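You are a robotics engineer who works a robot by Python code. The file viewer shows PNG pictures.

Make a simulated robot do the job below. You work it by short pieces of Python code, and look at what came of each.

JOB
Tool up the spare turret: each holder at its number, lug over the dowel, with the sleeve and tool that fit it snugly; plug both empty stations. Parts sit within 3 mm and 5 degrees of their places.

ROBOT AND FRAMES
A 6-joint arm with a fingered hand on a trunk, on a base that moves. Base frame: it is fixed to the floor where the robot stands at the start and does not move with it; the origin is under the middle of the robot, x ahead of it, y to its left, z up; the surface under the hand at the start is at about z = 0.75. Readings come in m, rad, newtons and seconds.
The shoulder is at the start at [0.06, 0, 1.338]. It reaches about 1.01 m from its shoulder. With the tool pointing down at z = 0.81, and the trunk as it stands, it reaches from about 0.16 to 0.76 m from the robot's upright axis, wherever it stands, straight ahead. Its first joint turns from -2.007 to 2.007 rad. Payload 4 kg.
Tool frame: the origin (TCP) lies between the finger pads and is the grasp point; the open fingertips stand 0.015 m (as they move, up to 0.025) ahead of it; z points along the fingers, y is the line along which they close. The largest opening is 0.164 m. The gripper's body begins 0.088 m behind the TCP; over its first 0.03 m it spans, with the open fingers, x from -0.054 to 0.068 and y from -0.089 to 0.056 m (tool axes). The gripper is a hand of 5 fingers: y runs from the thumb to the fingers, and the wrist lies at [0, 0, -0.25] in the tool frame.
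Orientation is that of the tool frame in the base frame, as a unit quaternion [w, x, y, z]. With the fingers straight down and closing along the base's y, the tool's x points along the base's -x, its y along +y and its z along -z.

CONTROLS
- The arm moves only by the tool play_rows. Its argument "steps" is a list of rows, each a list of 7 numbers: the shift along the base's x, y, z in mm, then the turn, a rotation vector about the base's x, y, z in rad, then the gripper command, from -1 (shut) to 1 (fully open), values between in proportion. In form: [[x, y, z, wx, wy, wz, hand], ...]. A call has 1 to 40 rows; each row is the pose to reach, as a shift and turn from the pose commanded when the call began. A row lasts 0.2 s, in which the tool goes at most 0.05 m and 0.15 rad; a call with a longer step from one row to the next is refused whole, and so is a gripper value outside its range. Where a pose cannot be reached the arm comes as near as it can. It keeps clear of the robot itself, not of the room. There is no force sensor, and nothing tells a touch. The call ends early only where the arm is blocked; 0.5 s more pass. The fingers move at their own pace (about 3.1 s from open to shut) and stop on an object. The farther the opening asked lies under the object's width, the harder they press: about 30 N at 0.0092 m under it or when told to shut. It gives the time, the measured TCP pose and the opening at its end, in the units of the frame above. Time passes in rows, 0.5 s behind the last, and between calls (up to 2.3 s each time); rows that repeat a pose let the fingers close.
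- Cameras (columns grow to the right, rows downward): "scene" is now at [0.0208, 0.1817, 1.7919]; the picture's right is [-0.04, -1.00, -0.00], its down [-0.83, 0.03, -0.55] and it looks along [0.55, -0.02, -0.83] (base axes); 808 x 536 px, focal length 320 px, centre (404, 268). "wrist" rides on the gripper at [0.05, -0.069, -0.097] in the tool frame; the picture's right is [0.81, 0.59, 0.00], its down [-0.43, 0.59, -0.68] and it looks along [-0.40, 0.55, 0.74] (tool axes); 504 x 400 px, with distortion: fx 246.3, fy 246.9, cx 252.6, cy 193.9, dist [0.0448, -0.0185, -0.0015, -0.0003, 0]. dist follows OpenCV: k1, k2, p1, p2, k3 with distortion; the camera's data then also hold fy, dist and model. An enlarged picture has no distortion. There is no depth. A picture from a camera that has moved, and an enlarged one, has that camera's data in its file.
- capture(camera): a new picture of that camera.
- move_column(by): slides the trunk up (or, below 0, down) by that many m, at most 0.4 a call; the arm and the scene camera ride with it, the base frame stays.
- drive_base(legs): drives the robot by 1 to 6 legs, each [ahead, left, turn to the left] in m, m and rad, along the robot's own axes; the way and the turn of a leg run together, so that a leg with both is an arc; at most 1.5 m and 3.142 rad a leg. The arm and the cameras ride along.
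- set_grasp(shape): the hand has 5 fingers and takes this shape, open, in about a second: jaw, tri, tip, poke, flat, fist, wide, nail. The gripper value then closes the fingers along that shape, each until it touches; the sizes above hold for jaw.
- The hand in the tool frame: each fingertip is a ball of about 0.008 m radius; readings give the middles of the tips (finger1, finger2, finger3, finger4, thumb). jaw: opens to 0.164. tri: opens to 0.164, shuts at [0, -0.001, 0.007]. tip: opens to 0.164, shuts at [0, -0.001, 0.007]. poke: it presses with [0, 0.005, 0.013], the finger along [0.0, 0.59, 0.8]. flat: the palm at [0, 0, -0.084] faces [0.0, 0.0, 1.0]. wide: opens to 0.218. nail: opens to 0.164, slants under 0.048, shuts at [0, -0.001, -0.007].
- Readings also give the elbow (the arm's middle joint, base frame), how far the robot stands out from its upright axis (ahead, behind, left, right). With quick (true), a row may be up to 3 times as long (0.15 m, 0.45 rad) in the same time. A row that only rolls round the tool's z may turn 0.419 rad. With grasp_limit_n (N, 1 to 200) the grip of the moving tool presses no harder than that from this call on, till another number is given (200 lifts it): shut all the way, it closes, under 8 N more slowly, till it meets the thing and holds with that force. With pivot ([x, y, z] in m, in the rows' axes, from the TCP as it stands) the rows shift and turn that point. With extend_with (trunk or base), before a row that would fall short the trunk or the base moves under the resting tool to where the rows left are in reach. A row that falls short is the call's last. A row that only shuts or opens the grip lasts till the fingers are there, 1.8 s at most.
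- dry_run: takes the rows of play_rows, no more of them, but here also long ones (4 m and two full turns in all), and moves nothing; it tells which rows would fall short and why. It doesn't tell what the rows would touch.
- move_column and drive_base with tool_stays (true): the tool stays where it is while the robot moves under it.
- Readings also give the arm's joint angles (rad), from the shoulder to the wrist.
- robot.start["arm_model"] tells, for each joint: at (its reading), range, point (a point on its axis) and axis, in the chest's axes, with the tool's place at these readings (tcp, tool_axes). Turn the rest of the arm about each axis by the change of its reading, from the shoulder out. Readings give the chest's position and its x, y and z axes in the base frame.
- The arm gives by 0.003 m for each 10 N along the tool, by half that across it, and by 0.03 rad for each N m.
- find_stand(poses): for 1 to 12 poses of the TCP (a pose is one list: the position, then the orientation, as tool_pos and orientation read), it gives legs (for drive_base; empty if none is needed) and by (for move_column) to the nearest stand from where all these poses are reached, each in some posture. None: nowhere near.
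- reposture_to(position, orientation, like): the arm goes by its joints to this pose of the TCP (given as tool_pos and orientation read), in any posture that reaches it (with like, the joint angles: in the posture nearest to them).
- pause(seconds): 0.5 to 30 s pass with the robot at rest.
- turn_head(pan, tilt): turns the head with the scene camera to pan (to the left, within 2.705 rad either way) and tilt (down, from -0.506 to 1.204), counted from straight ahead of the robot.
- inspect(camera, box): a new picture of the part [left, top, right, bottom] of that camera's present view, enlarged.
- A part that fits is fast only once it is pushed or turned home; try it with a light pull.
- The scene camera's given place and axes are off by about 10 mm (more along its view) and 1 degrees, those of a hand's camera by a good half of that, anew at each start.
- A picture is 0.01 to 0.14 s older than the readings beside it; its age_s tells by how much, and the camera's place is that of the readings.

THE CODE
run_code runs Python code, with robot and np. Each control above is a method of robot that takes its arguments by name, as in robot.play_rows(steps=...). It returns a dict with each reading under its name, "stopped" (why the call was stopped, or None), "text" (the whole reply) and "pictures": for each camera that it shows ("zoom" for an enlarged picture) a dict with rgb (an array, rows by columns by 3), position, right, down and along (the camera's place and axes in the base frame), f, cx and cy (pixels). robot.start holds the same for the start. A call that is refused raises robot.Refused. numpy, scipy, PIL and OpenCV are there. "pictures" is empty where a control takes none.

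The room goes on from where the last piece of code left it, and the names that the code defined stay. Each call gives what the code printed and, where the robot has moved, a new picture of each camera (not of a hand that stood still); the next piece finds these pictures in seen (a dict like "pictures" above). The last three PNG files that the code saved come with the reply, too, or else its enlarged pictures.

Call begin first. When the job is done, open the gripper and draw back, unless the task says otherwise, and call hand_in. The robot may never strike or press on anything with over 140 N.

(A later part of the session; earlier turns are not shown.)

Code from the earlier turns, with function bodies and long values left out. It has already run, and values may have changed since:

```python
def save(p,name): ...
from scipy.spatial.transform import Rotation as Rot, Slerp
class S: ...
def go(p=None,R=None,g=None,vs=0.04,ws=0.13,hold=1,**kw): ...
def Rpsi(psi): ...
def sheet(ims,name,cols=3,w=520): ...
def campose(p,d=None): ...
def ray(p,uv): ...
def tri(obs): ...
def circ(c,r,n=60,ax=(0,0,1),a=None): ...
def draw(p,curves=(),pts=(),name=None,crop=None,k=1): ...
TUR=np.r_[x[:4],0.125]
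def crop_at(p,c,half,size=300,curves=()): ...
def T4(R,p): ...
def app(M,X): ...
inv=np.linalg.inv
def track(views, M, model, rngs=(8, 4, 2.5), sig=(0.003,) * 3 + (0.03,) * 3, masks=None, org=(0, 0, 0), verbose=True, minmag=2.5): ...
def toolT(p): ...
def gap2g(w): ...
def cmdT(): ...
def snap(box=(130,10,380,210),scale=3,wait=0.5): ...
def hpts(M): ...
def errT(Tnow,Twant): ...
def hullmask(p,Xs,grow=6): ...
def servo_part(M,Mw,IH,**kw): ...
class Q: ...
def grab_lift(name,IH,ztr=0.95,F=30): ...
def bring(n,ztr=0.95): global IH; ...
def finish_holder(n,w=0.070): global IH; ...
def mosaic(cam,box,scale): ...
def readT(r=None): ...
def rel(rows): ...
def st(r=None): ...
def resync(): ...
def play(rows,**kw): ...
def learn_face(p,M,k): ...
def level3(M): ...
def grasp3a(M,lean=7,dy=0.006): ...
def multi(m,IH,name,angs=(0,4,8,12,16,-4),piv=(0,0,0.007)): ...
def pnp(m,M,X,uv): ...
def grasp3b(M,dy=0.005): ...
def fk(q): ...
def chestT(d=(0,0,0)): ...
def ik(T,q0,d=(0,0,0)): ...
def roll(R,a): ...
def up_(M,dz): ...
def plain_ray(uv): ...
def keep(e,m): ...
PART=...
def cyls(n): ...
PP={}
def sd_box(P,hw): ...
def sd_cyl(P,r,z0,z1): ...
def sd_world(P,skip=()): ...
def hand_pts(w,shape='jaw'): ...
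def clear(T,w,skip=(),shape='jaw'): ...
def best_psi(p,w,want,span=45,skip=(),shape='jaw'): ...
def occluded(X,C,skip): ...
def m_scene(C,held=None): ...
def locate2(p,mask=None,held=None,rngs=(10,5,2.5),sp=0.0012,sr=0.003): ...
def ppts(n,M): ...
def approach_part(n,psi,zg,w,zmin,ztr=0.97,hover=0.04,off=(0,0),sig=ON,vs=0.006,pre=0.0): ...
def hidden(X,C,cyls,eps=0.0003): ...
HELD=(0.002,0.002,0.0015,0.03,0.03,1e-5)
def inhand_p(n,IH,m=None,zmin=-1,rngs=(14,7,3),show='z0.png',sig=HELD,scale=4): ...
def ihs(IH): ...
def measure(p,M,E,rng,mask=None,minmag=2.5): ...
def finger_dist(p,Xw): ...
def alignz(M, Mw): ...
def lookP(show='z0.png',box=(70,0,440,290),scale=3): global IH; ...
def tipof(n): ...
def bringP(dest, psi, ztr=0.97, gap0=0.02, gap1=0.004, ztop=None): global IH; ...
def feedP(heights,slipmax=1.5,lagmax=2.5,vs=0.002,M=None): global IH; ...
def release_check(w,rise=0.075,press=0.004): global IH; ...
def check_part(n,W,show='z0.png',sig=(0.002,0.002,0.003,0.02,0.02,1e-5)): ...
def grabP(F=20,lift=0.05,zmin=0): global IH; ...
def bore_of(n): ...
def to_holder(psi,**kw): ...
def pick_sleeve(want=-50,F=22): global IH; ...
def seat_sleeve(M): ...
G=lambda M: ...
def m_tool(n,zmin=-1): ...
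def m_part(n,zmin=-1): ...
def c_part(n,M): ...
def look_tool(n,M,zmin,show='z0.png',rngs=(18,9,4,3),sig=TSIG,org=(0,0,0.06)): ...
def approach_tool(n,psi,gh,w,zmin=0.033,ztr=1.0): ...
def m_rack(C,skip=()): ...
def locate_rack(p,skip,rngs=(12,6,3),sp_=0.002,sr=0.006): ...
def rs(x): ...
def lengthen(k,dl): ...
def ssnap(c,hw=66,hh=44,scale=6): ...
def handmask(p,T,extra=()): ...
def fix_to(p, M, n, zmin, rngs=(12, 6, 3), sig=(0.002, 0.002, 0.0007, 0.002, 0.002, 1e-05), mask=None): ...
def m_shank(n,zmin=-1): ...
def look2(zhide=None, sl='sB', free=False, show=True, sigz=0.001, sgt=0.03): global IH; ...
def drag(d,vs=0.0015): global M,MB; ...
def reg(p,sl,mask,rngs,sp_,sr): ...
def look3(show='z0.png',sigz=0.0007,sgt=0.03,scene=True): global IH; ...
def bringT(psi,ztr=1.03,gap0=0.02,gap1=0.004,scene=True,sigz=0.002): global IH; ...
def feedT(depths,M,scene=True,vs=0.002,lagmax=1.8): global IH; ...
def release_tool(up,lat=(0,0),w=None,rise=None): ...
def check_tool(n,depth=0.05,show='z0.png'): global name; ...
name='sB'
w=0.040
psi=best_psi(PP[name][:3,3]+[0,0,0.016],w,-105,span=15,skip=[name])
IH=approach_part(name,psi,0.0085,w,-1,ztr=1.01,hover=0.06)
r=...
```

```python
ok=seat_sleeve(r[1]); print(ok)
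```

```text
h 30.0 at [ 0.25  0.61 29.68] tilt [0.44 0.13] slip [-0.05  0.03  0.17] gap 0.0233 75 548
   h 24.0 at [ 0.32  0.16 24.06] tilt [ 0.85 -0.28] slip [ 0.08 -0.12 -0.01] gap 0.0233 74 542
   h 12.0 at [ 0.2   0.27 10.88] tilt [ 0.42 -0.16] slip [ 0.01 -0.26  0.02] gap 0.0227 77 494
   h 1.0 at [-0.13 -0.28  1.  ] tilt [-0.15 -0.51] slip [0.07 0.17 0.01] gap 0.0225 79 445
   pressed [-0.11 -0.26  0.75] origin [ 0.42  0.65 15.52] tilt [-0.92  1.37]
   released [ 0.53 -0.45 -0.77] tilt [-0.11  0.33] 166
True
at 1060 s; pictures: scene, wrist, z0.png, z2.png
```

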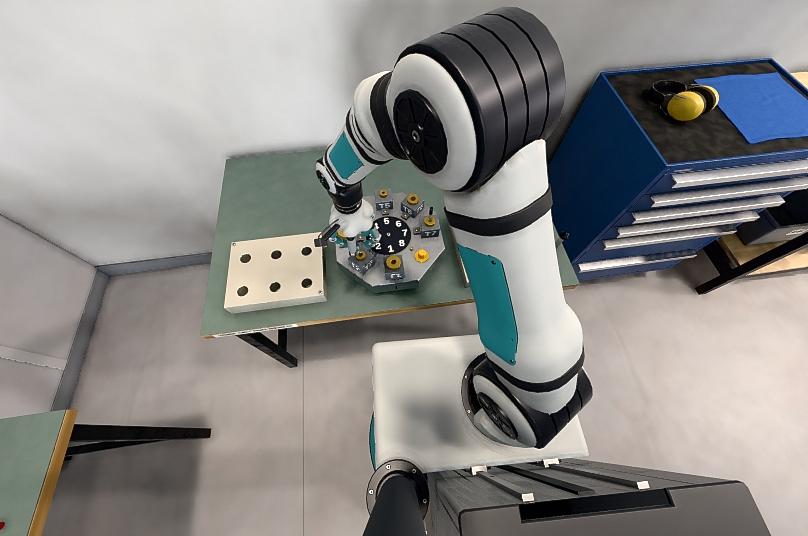

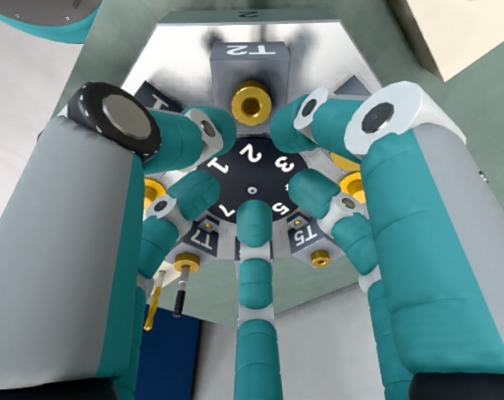

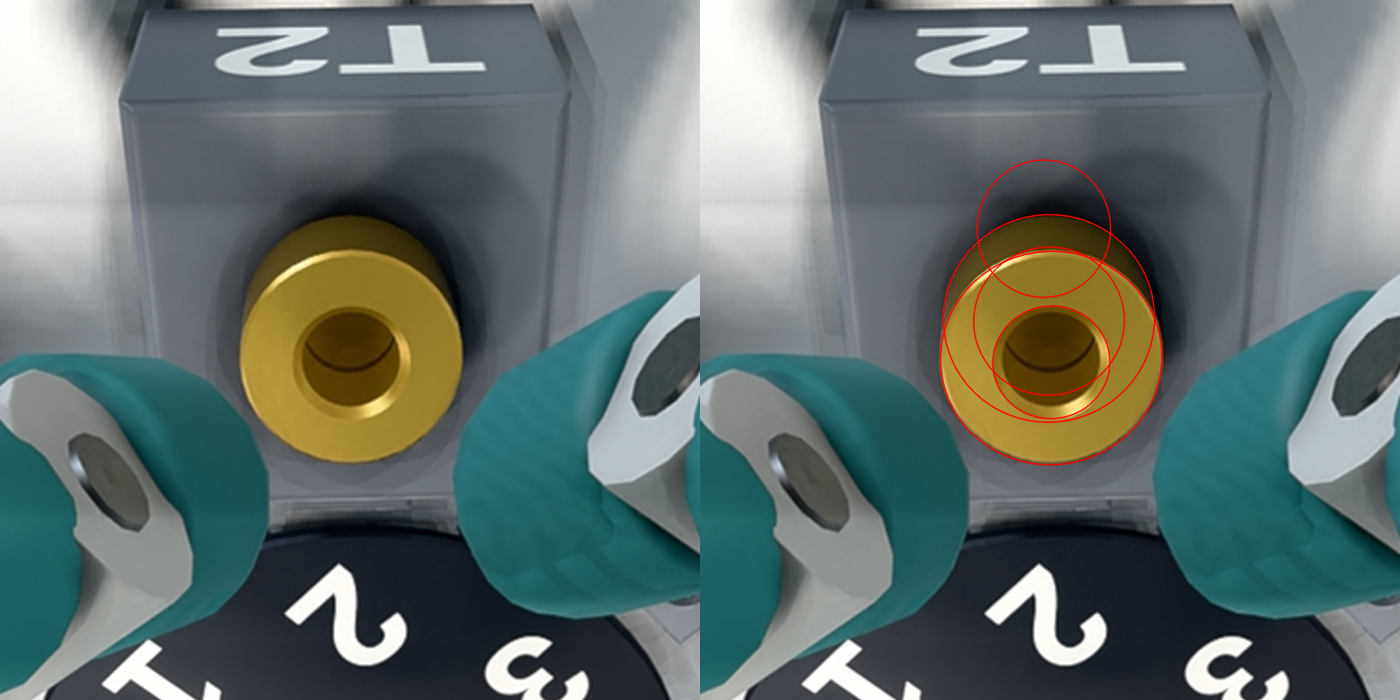

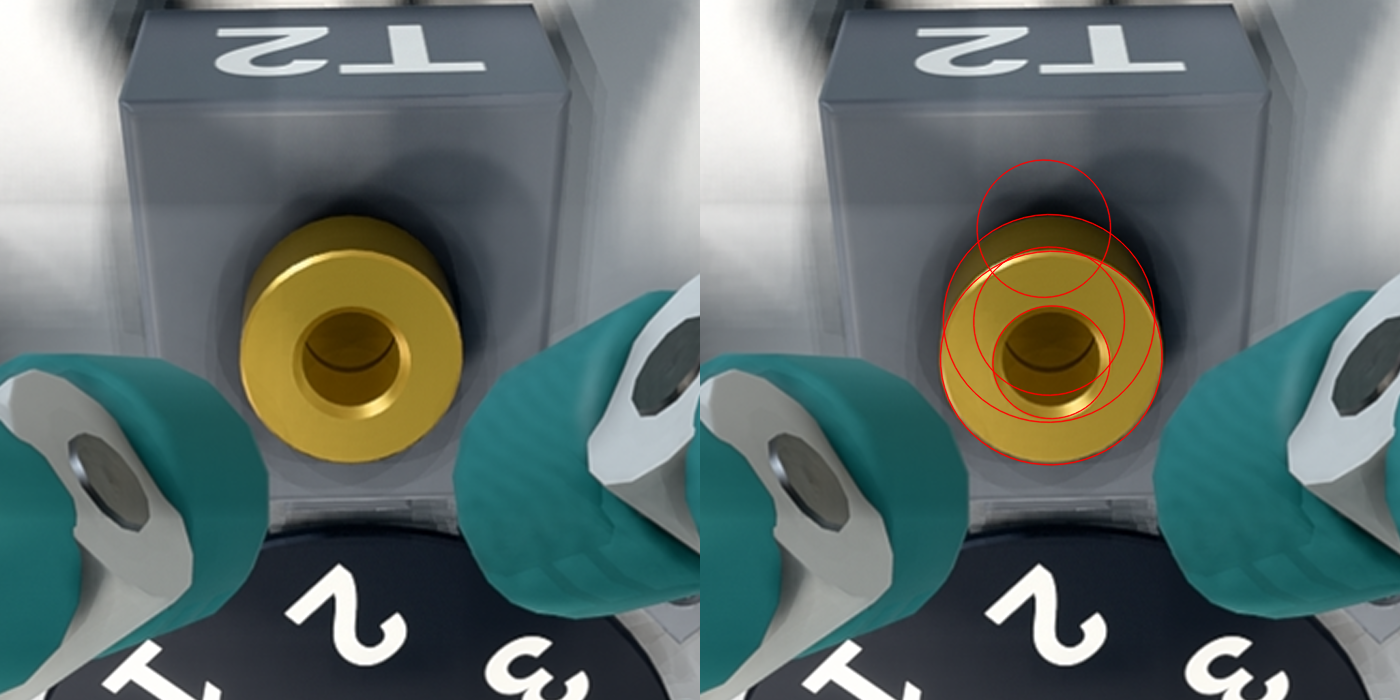

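```python
PP['sB']=T4(np.eye(3),bore_of(2))
for k in ('t1','t3','t4','t5'): lengthen(k,-0.001)
def feedT(depths,M,scene=True,vs=0.002,lagmax=2.2):
    global IH
    top=S.W0[:3,3]; g0=IH[2,3]
    for dp in depths:
        IHo=IH; z=(M[2,3]-top[2])*1000; c=(app(M,[0,0,max(0,-z/1000)])-top)*(z>-25); few=g0*1000-dp<62
        go(S.p-[c[0]*0.3,c[1]*0.3,(z+dp)/1000],vs=vs); IH,M,m=look3(scene=scene,sigz=0.0003 if dp>5 else 0.001,sgt=0.001 if few else 0.02)
        lag=(M[2,3]-top[2])*1000+dp; sl=(IH[2,3]-IHo[2,3])*1000
        print('  depth',dp,'lag %.1f slip %.1f'%(lag,sl),'gap',S.last['finger_gap'],'cmd-hand z %.1f'%((S.p[2]-toolT(m)[2,3])*1000))
        if S.stopped or lag>lagmax or abs(sl)>1.5: print('  halt'); return False,M
    return True,M
def grabT(F=25,lift=0.06):
    go(g=-1,hold=2,grasp_limit_n=F); print('  gap',S.last['finger_gap'],np.round(np.array(S.last['fingertips'])*1000,1).tolist())
    go(S.p+[0,0,0.012],vs=0.003); go(S.p+[0,0,lift-0.012],vs=0.005); print('  gap',S.last['finger_gap'])
    m=snap((190,50,320,260),5); org=app(inv(IH),[0,0,0.007]); T=toolT(m)
    M=track(m,T@IH,m_shank(name),(30,14,7,3),sig=(0.001,0.001,0.003,0.01,0.01,1e-5),org=org); draw(m,c_part(name,M),S.ms[0][1][S.inl],'z1.png'); print('  ',ihs(inv(T)@M)); return inv(T)@M
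go(np.r_[S.p[:2],1.0],vs=0.015)
name='t1'; gh=0.071; psi=best_psi(app(PP[name],[0,0,gh+0.007]),0.024,-90,skip=[name])
IH=approach_tool(name,psi,gh,0.024,zmin=0.042,ztr=1.0); print(ihs(IH))
```

```text
psi -90 clearance 19.8 mm to t3
  clear (np.float64(0.019839855547760053), 't3')
  fit n 121 inl 106 med 0.29 d [ 0.46 -0.27 -0.24] [-0.02 -0.06 -0.  ] sd [0.25 0.17 0.48] [0.25 0.29 0.  ]
  hover err (array([ 1.11, -0.74, 40.02]), array([-0.01, -0.08, -0.18]))
  fit n 97 inl 92 med 0.02 d [ 0.24 -0.5   0.01] [-0.05  0.05 -0.  ] sd [0.3  0.21 0.43] [0.24 0.3  0.  ]
  err [-1.63  0.49  1.32] [ 0.5985 -0.2133  0.7523]
  fit n 101 inl 99 med 0.12 d [-0.14 -0.1  -0.17] [-0.02 -0.01  0.  ] sd [0.29 0.2  0.42] [0.25 0.3  0.  ]
  err [ 0.27 -0.32  0.21] [ 0.5984 -0.2135  0.7521]
origin [ 0.18 -0.3  78.21] tilt [0.11 0.02]
at 1071 s; pictures: scene, wrist, z1.png, z0.png
```

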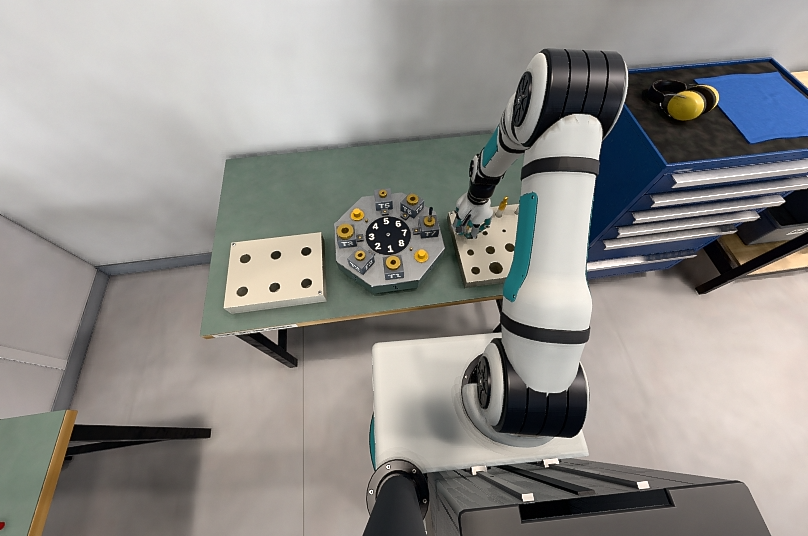

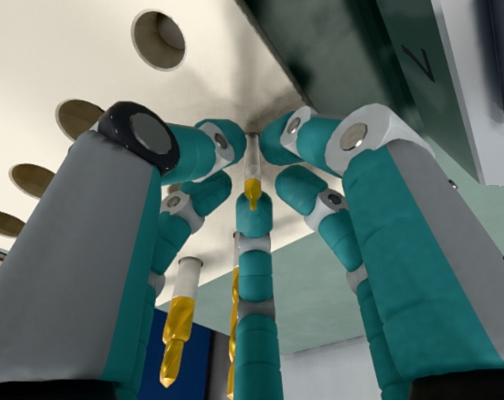

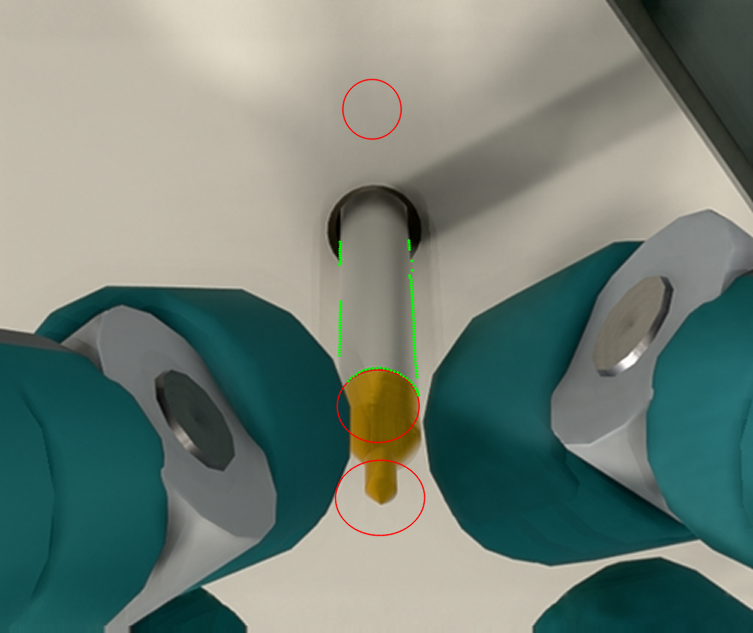

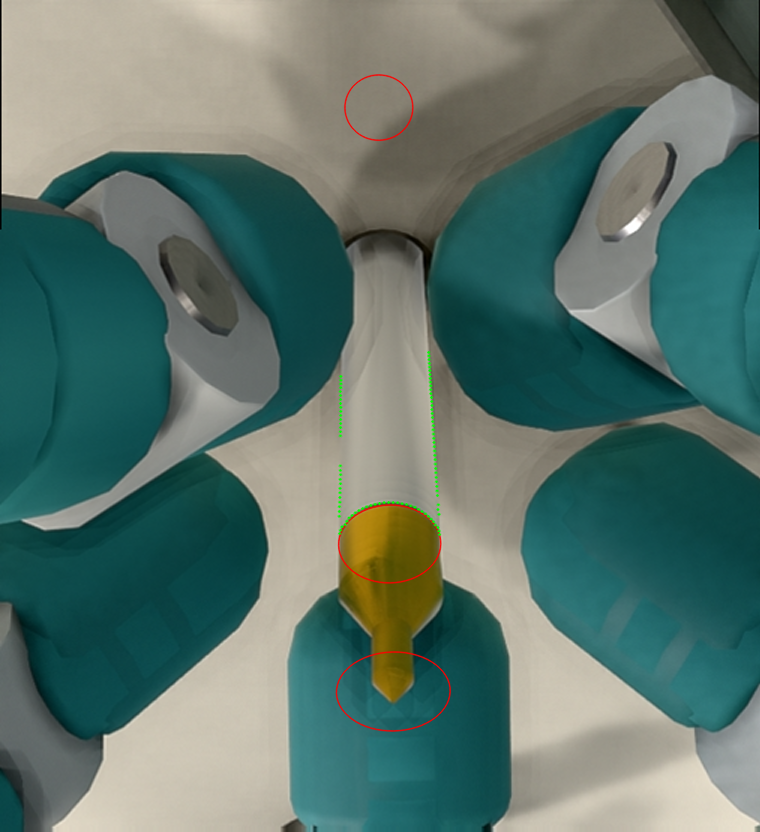

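```python
IH=grabT(F=22,lift=0.06)
```

```text
gap 0.0002 [[7.6, -2.4, 7.0], [4.5, 7.5, 6.3], [-4.7, 8.1, 6.4], [-7.7, -2.5, 7.3], [-0.1, -7.7, 6.8]]
  gap 0.0005
  fit n 149 inl 141 med 0.04 d [1.4  0.35 1.75] [-0.33 -0.11  0.  ] sd [0.5  0.36 1.22] [0.31 0.42 0.  ]
   origin [ 0.12  1.23 76.45] tilt [ 0.44 -0.08]
at 1077 s; pictures: scene, wrist, z1.png
```

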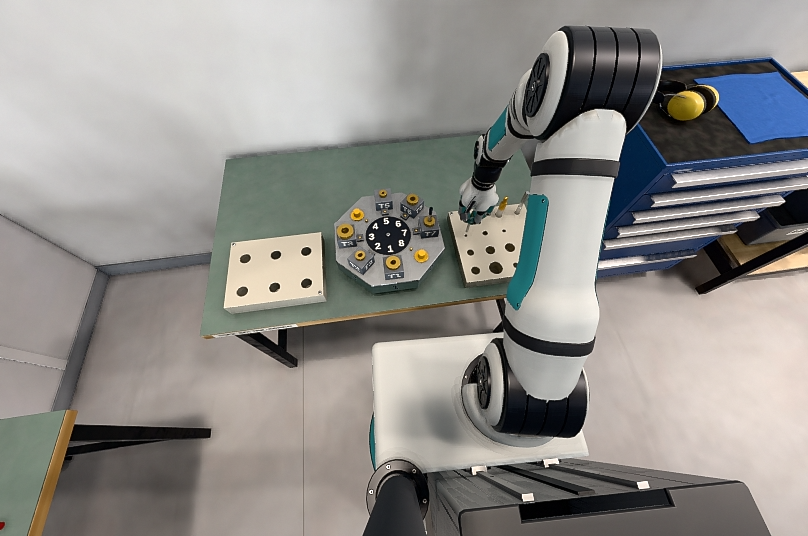

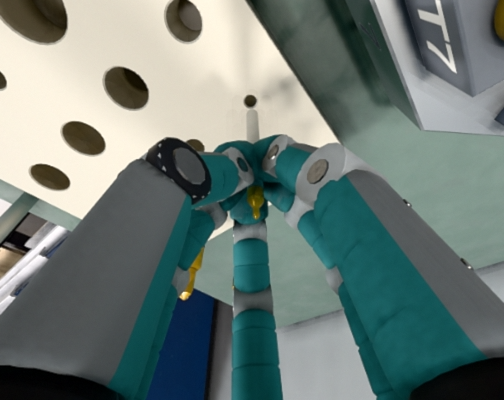

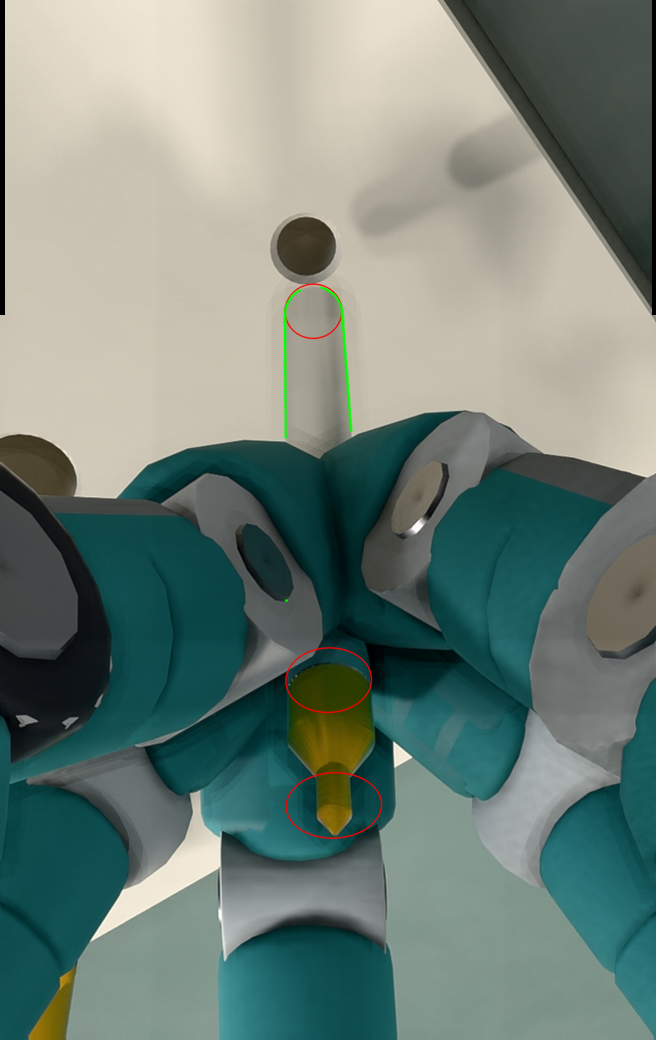

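```python
go(np.r_[S.p[:2],1.04],vs=0.015)
r=bringT(-231,ztr=1.04)
```

```text
clear when seated (np.float64(0.012330268420014005), 'sC')
   n 502 1450 28 46 end [ 1.8 -2.1 19.6] [-1.   2.9] | origin [ 3.41  3.37 77.26] tilt [-2.29 -0.93]
   n 460 1428 69 75 end [3.1 0.  4.6] [-3.1 -0.7] | origin [ 4.93  0.83 77.28] tilt [-3.84  1.59]
   >> tip err [3.13 0.03 0.63] rot [ 0.66 -3.15 -0.1 ]
   n 533 1442 73 54 end [3.3 0.1 4.4] [-2.7 -0.3] | origin [ 6.03 -1.05 77.62] tilt [-4.82  3.25]
   >> tip err [3.26 0.06 0.42] rot [ 0.26 -2.67 -0.1 ]
   n 565 1440 76 39 end [3.1 0.1 3.9] [-3.  -0.1] | origin [ 7.93 -3.07 77.49] tilt [-6.24  4.76]
   >> tip err [ 3.13  0.07 -0.12] rot [ 0.15 -2.97 -0.13]
   n 520 1444 68 48 end [3.1 0.  3.8] [-1.8 -0.6] | origin [ 8.41 -4.05 77.55] tilt [-6.51  5.58]
   >> tip err [ 3.11  0.03 -0.18] rot [ 0.63 -1.83 -0.12]
   n 518 1442 62 48 end [3.1 0.1 3.2] [-1.3 -1.8] | origin [ 8.8  -5.16 77.15] tilt [-5.69  7.2 ]
   >> tip err [ 3.07  0.13 -0.82] rot [ 1.8  -1.32 -0.12]
   n 552 1442 81 50 end [3.4 0.2 3.6] [-1.5  0.8] | origin [ 9.88 -6.79 77.14] tilt [-7.46  7.55]
   >> tip err [ 3.36  0.23 -0.39] rot [-0.8  -1.51 -0.1 ]
at 1095 s; pictures: scene, wrist, z2.png, z0.png
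```

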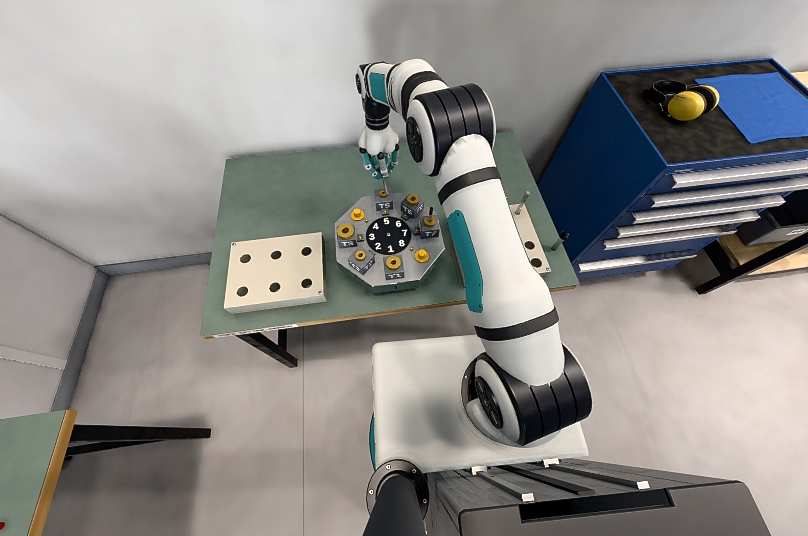

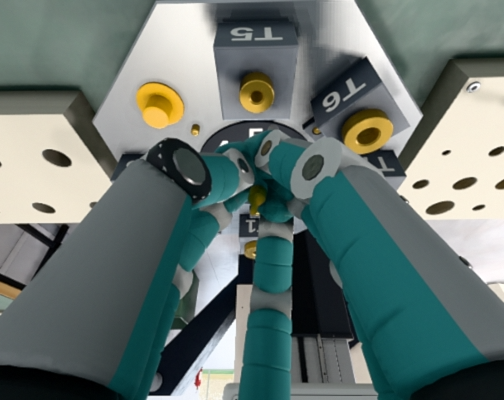

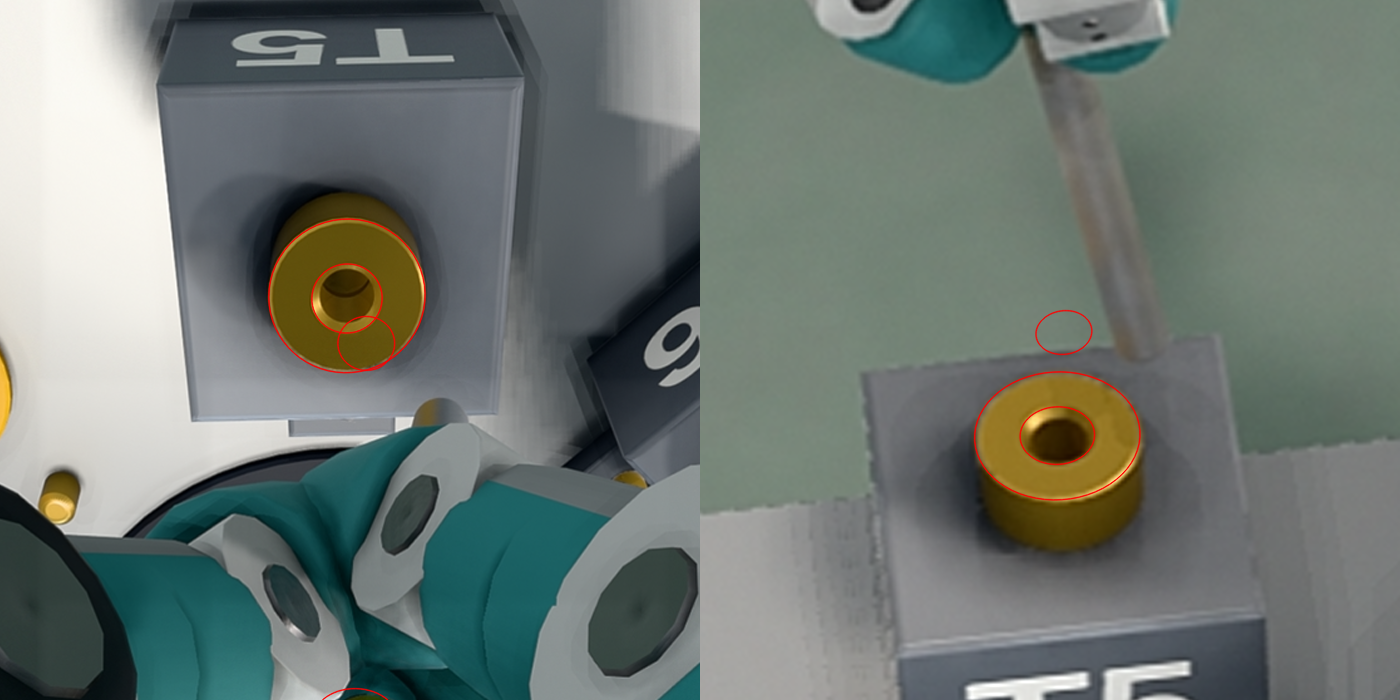

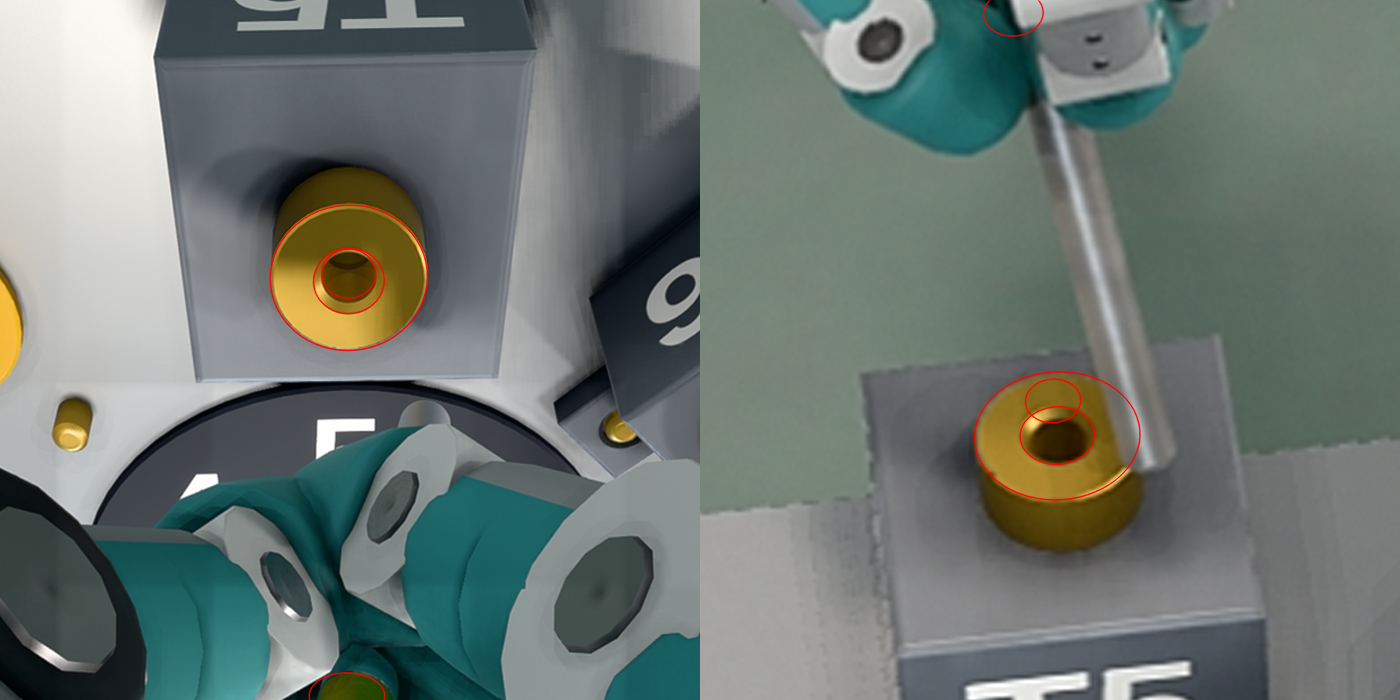

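```python
print(S.last['finger_gap'],np.round(np.array(S.last['fingertips'])*1000,1).tolist(),errT(cmdT(),T4(Rpsi(-231),S.p)))
m=S.m; sp=S.sp; Ms=PP['sC']
a=crop_at(m,app(Ms,[0,0,0.03]),0.05,700); b=crop_at(sp,app(Ms,[0,0,0.03]),0.05,700)
X,e=tri([(a,np.array([425,425.])),(b,np.array([1146-700,450.]))]); T=toolT(m); print(X,e,app(inv(T),X),X-Ms[:3,3])
m2=snap((190,90,330,260),6); save(m2,'z0.png')
```

```text
0.0003 [[5.4, -6.2, 6.4], [10.4, -0.1, 3.9], [9.1, 9.3, 2.5], [-5.6, -1.5, 5.6], [0.5, -6.0, 6.2]] (array([0., 0., 0.]), array([ 0.48,  8.98, -0.11]))
[0.7053 0.0308 0.8932] [0.16595403284823787, 0.18201612792420233] [0.007  0.0172 0.0701] [-0.0158 -0.0126  0.0258]
at 1096 s; pictures: scene, wrist, z0.png
```

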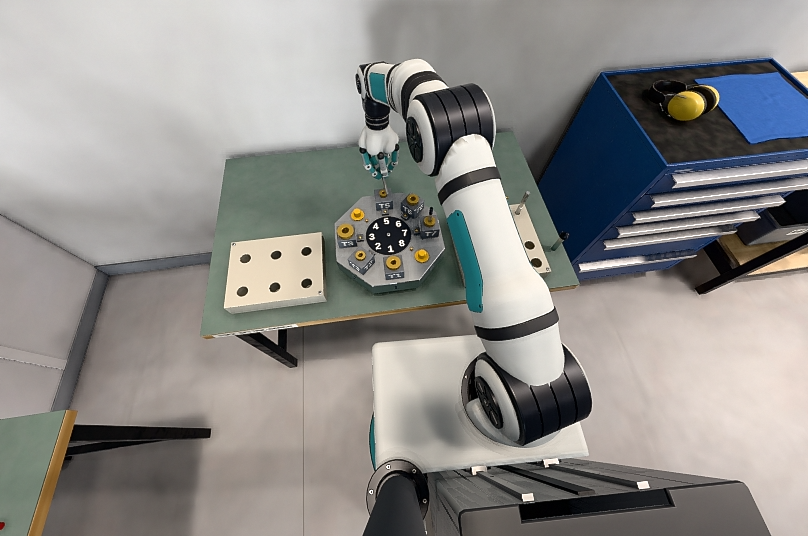

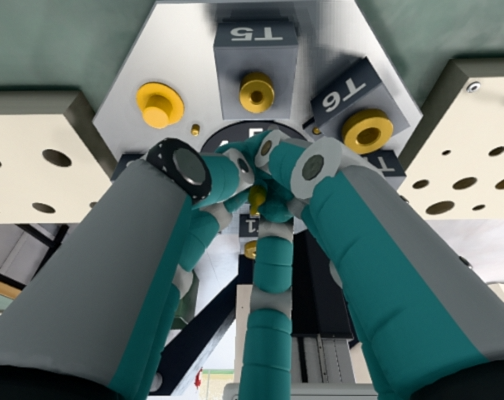

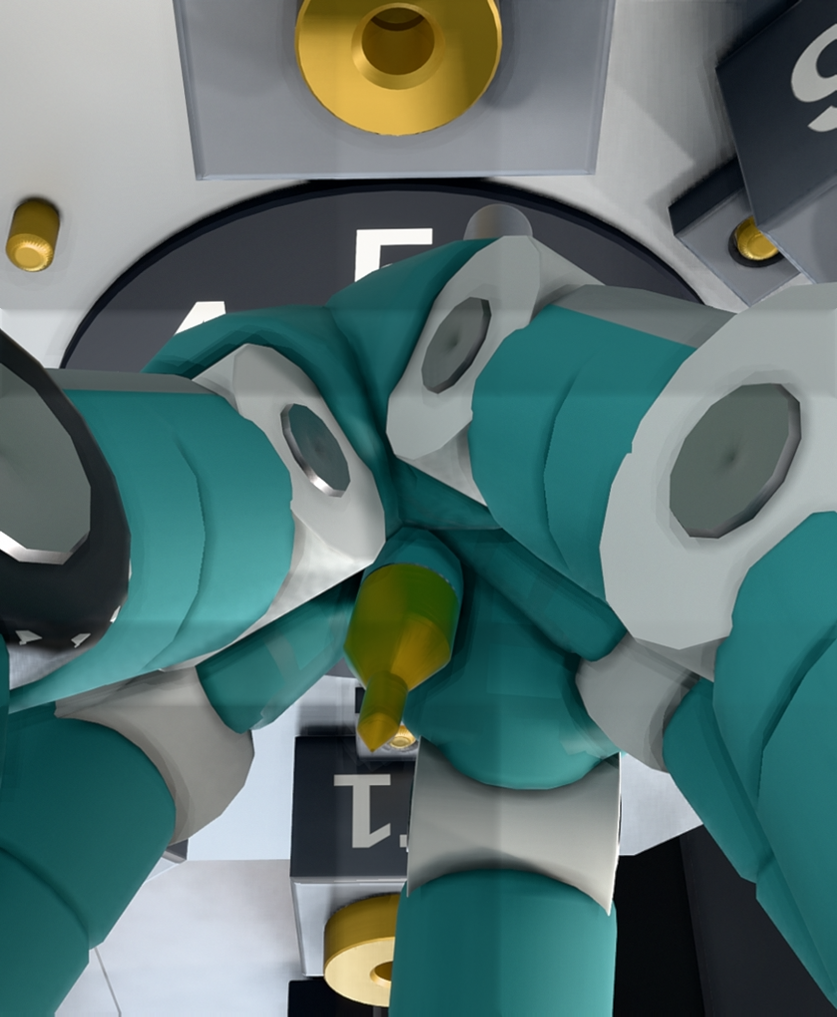

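```python
def pose_from(bot,top):
    z=(top-bot)/np.linalg.norm(top-bot); x=np.cross([0,1,0],z); x/=np.linalg.norm(x); return T4(np.c_[x,np.cross(z,x),z],bot)
m2['fix']=m['fix']; T2_=toolT(m2); print(errT(T2_,T))
def tip_on_ray(p,uv,bot,L):
    o,d=ray(p,np.array(uv,float)); b=(o-bot)@d; c=(o-bot)@(o-bot)-L*L; return o+d*(-b-np.sqrt(b*b-c))
botw=app(T2_,app(inv(T),X)); tipw=tip_on_ray(m2,(375,752),botw,PART['t1']['Lt'])
IH=inv(T2_)@pose_from(botw,tipw); print(ihs(IH),np.round(app(IH,[0,0,0.064])*1000,1),np.round(app(IH,[0,0,0.0953])*1000,1))
M=T@IH
sheet([draw(m2,c_part(name,T2_@IH)),draw(b,c_part(name,M)+[app(M,np.array([[0,0,0],[0,0,0.09]]))])],'z0.png',2,700)
hm=handmask(sp,T); M2=track(sp,M,m_shank(name),(3,2,1.5),sig=(0.001,0.001,0.0005,0.02,0.02,1e-5),masks=hm); print(ihs(inv(T)@M2))
```

```text
(array([ 0., -0., -0.]), array([-0., -0.,  0.]))
origin [ 7.04 17.25 70.09] tilt [ -3.32 -11.71] [3.3 4.2 7.6] [  1.5  -2.2 -23. ]
  fit n 87 inl 85 med 0.22 d [ 0.05 -2.4  -0.07] [ 0.77  0.05 -0.  ] sd [0.81 0.44 0.45] [0.73 1.14 0.  ]
origin [ 8.96 18.66 69.76] tilt [ -2.69 -11.29]
at 1096 s; pictures: z0.png
```

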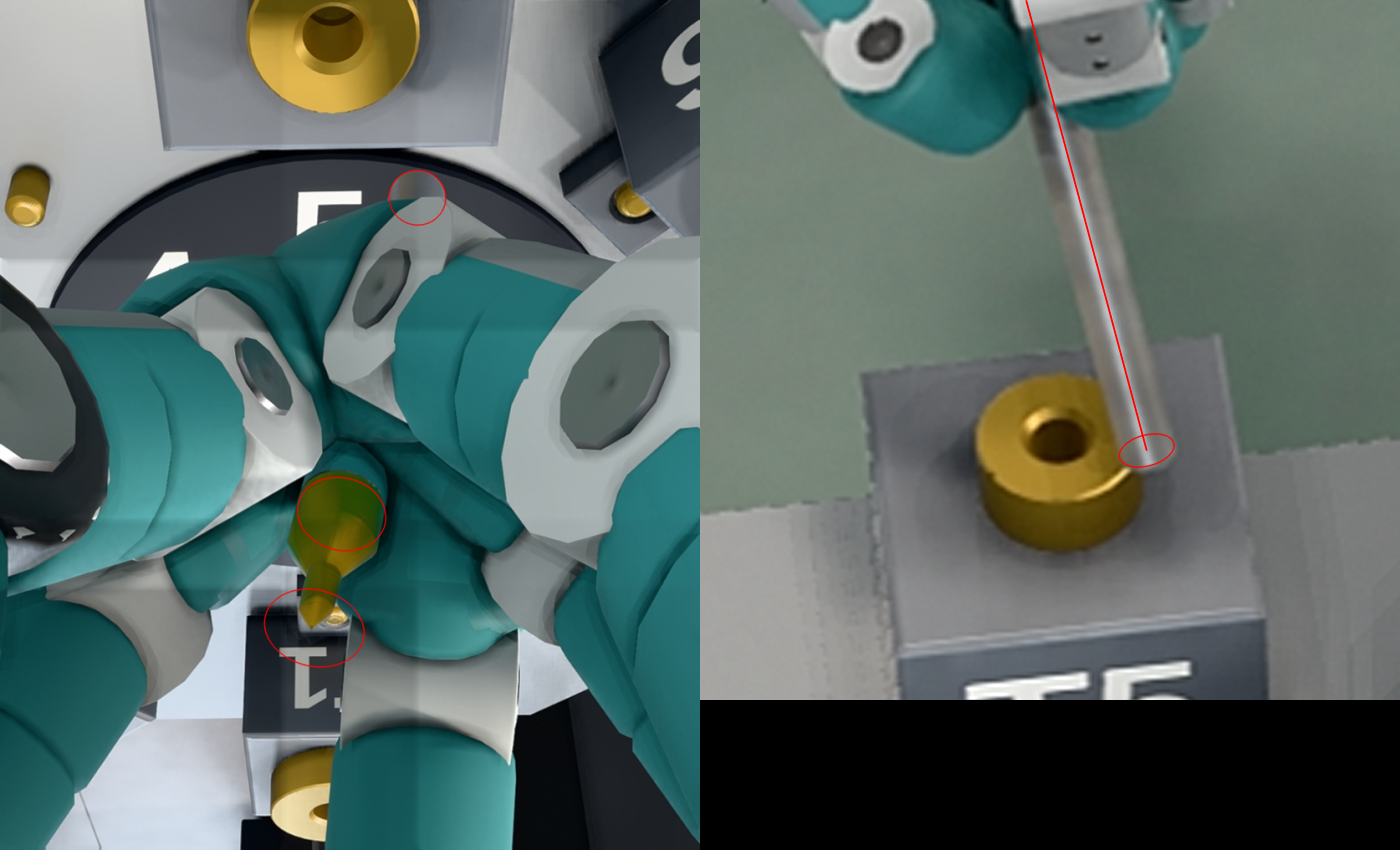

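```python
def upright(M,p):
    z=M[:3,2]; ax=np.cross(z,[0,0,1]); Rc=Rot.from_rotvec(ax/np.linalg.norm(ax)*np.arcsin(np.linalg.norm(ax))).as_matrix(); return T4(Rc@M[:3,:3],p)
top=Ms[:3,3]+[0,0,0.012]; Wt=upright(M,top)
for dp in (0.04,0.046,0.052): print(dp,clear(up_(Wt,-dp)@inv(IH),0.006,skip=[name]),clear(up_(Wt,-dp)@inv(IH),0.024,skip=[name]))
servo_part(M,up_(Wt,0.012),IH,vs=0.003,ws=0.03); go(S.p-[0,0,0.006],vs=0.003)
def look4(half=0.025,zc=0.008):
    sl=PART[name]['to']; Ms=PP[sl]
    with Q():
        m=snap((100,10,410,240),5); T=toolT(m); M=T@IH
        tm=lambda p,M:hullmask(p,[app(M,np.r_[circ([0,0,0],PART[name]['r']),circ([0,0,PART[name]['Lt']],PART[name]['r'])])],int(p['f']/((M[:3,3]-campose(p)[0])@campose(p)[1][:,2])*0.002)+1)
        reg(m,sl,tm(m,M),(10,5,2.5),0.0012,0.003); nw=S.inl.sum(); T=toolT(m); M=T@IH
        sp=ssnap((Ms[:3,3]+[0,0,0.03])*0.65+TUR[:3]*0.35); hm=handmask(sp,T); reg(sp,sl,hm|tm(sp,M),(3,2,1.5),0.002,0.003); ns=S.inl.sum()
    cv=c_part(name,M)+[app(Ms,circ([0,0,0.012],r)) for r in (PART[sl]['rf'],PART[sl]['ri']+0.0012)]+[app(M,np.array([[0,0,0],[0,0,PART[name]['Lt']]]))]
    S.a=crop_at(m,app(Ms,[0,0,0.045]),0.04,800); S.b=crop_at(sp,app(Ms,[0,0,0.04]),0.04,800); S.m,S.sp=m,sp
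    sheet([draw(S.a,cv),draw(S.b,cv)],'z0.png',2,800); sheet([S.a,S.b],'z1.png',2,800)
    print('  n',nw,ns,'end (by hand pose)',np.round((M[:3,3]-Ms[:3,3]-[0,0,0.012])*1000,1),np.round(np.degrees(M[:2,2]),1),S.last['finger_gap'],np.round(np.array(S.last['fingertips'])*1000,1).tolist()); return M
M=look4()
```

```text
0.04 (np.float64(0.01539232490937028), 'sC') (np.float64(0.013739670438212514), 'sC')
0.046 (np.float64(0.009392324909370274), 'sC') (np.float64(0.0077939443340386445), 'sC')
0.052 (np.float64(0.003392324909370267), 'sC') (np.float64(0.0019138329868589165), 'sC')
  n 378 1445 end (by hand pose) [-1.1 -0.2  6.7] [-0.1  0.1] 0.0004 [[5.4, -6.2, 6.4], [10.4, -0.1, 3.9], [9.1, 9.3, 2.5], [-5.6, -1.5, 5.6], [0.5, -6.0, 6.2]]
at 1100 s; pictures: scene, wrist, z0.png, z1.png
```

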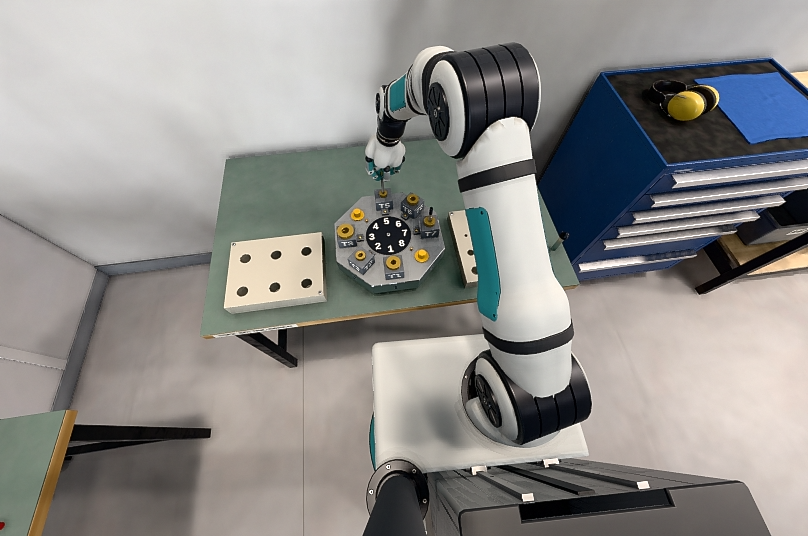

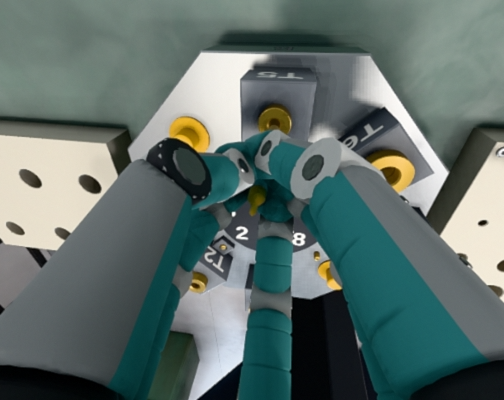

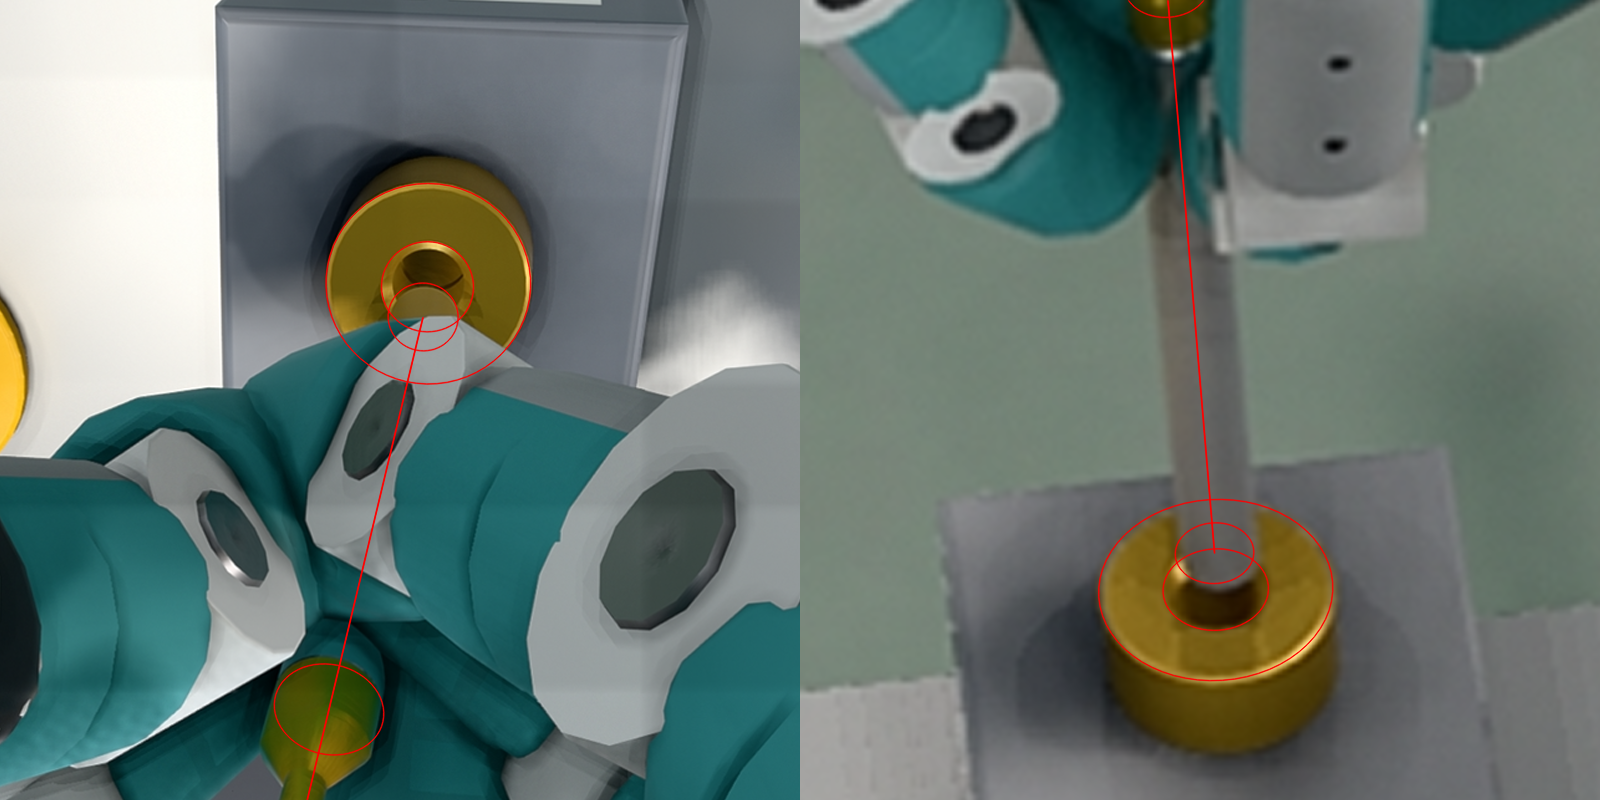

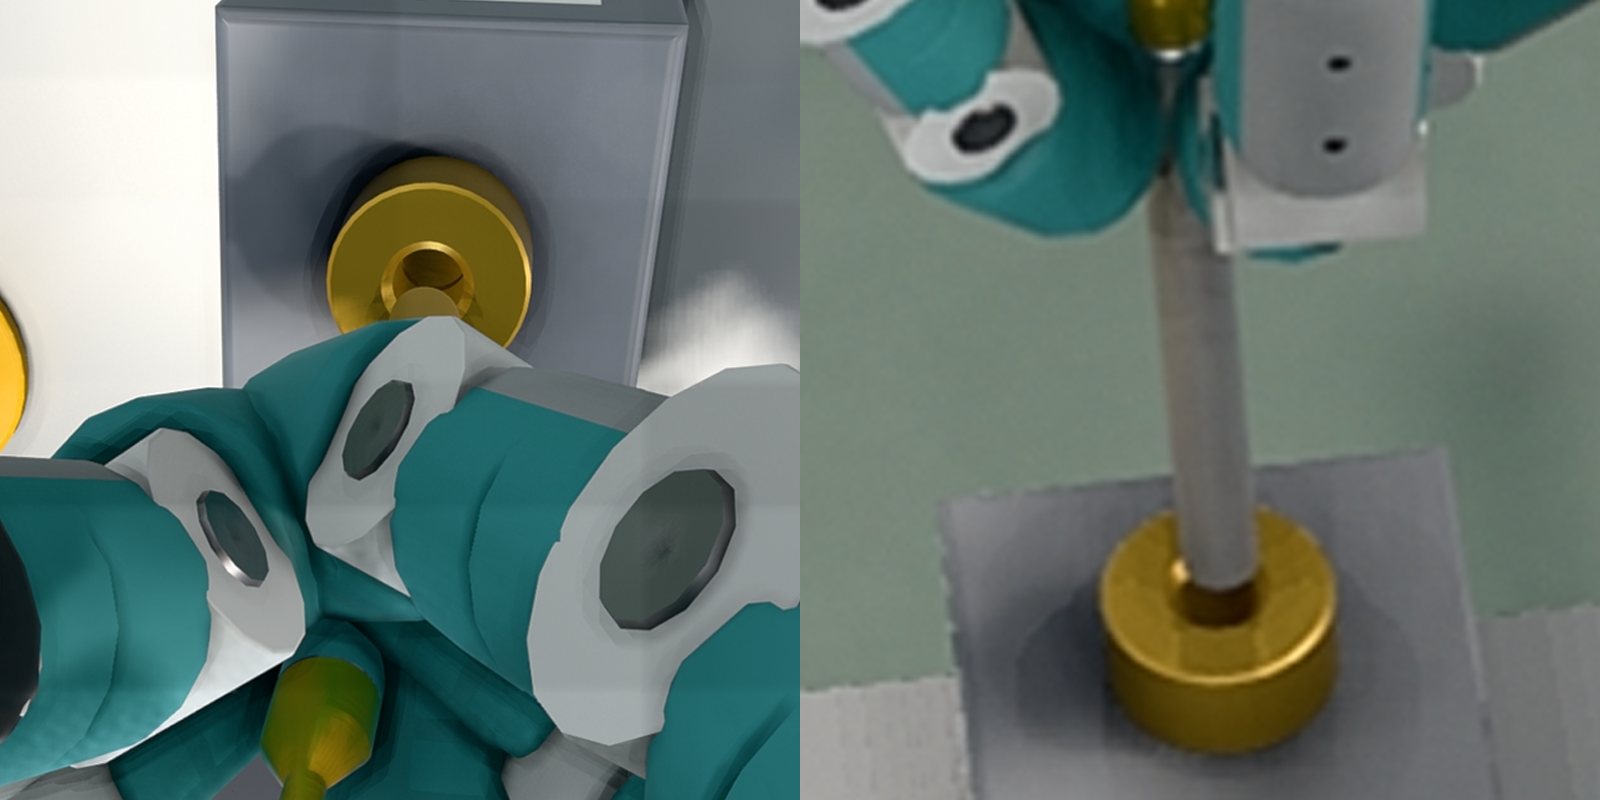

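```python
Wn=(toolT(S.m)@IH).copy(); Wn[:3,3]+=[-0.0002,-0.0003,-0.0003]; IH=inv(toolT(S.m))@Wn
go(S.p+[0.001,0.0004,-0.0035],vs=0.002); M=look4()
```

```text
n 336 1430 end (by hand pose) [-0.4 -0.3  3. ] [-0.1  0.2] 0.0004 [[5.4, -6.2, 6.4], [10.4, -0.1, 3.9], [9.1, 9.3, 2.5], [-5.6, -1.5, 5.6], [0.5, -6.0, 6.2]]
at 1101 s; pictures: scene, wrist, z0.png, z1.png
```

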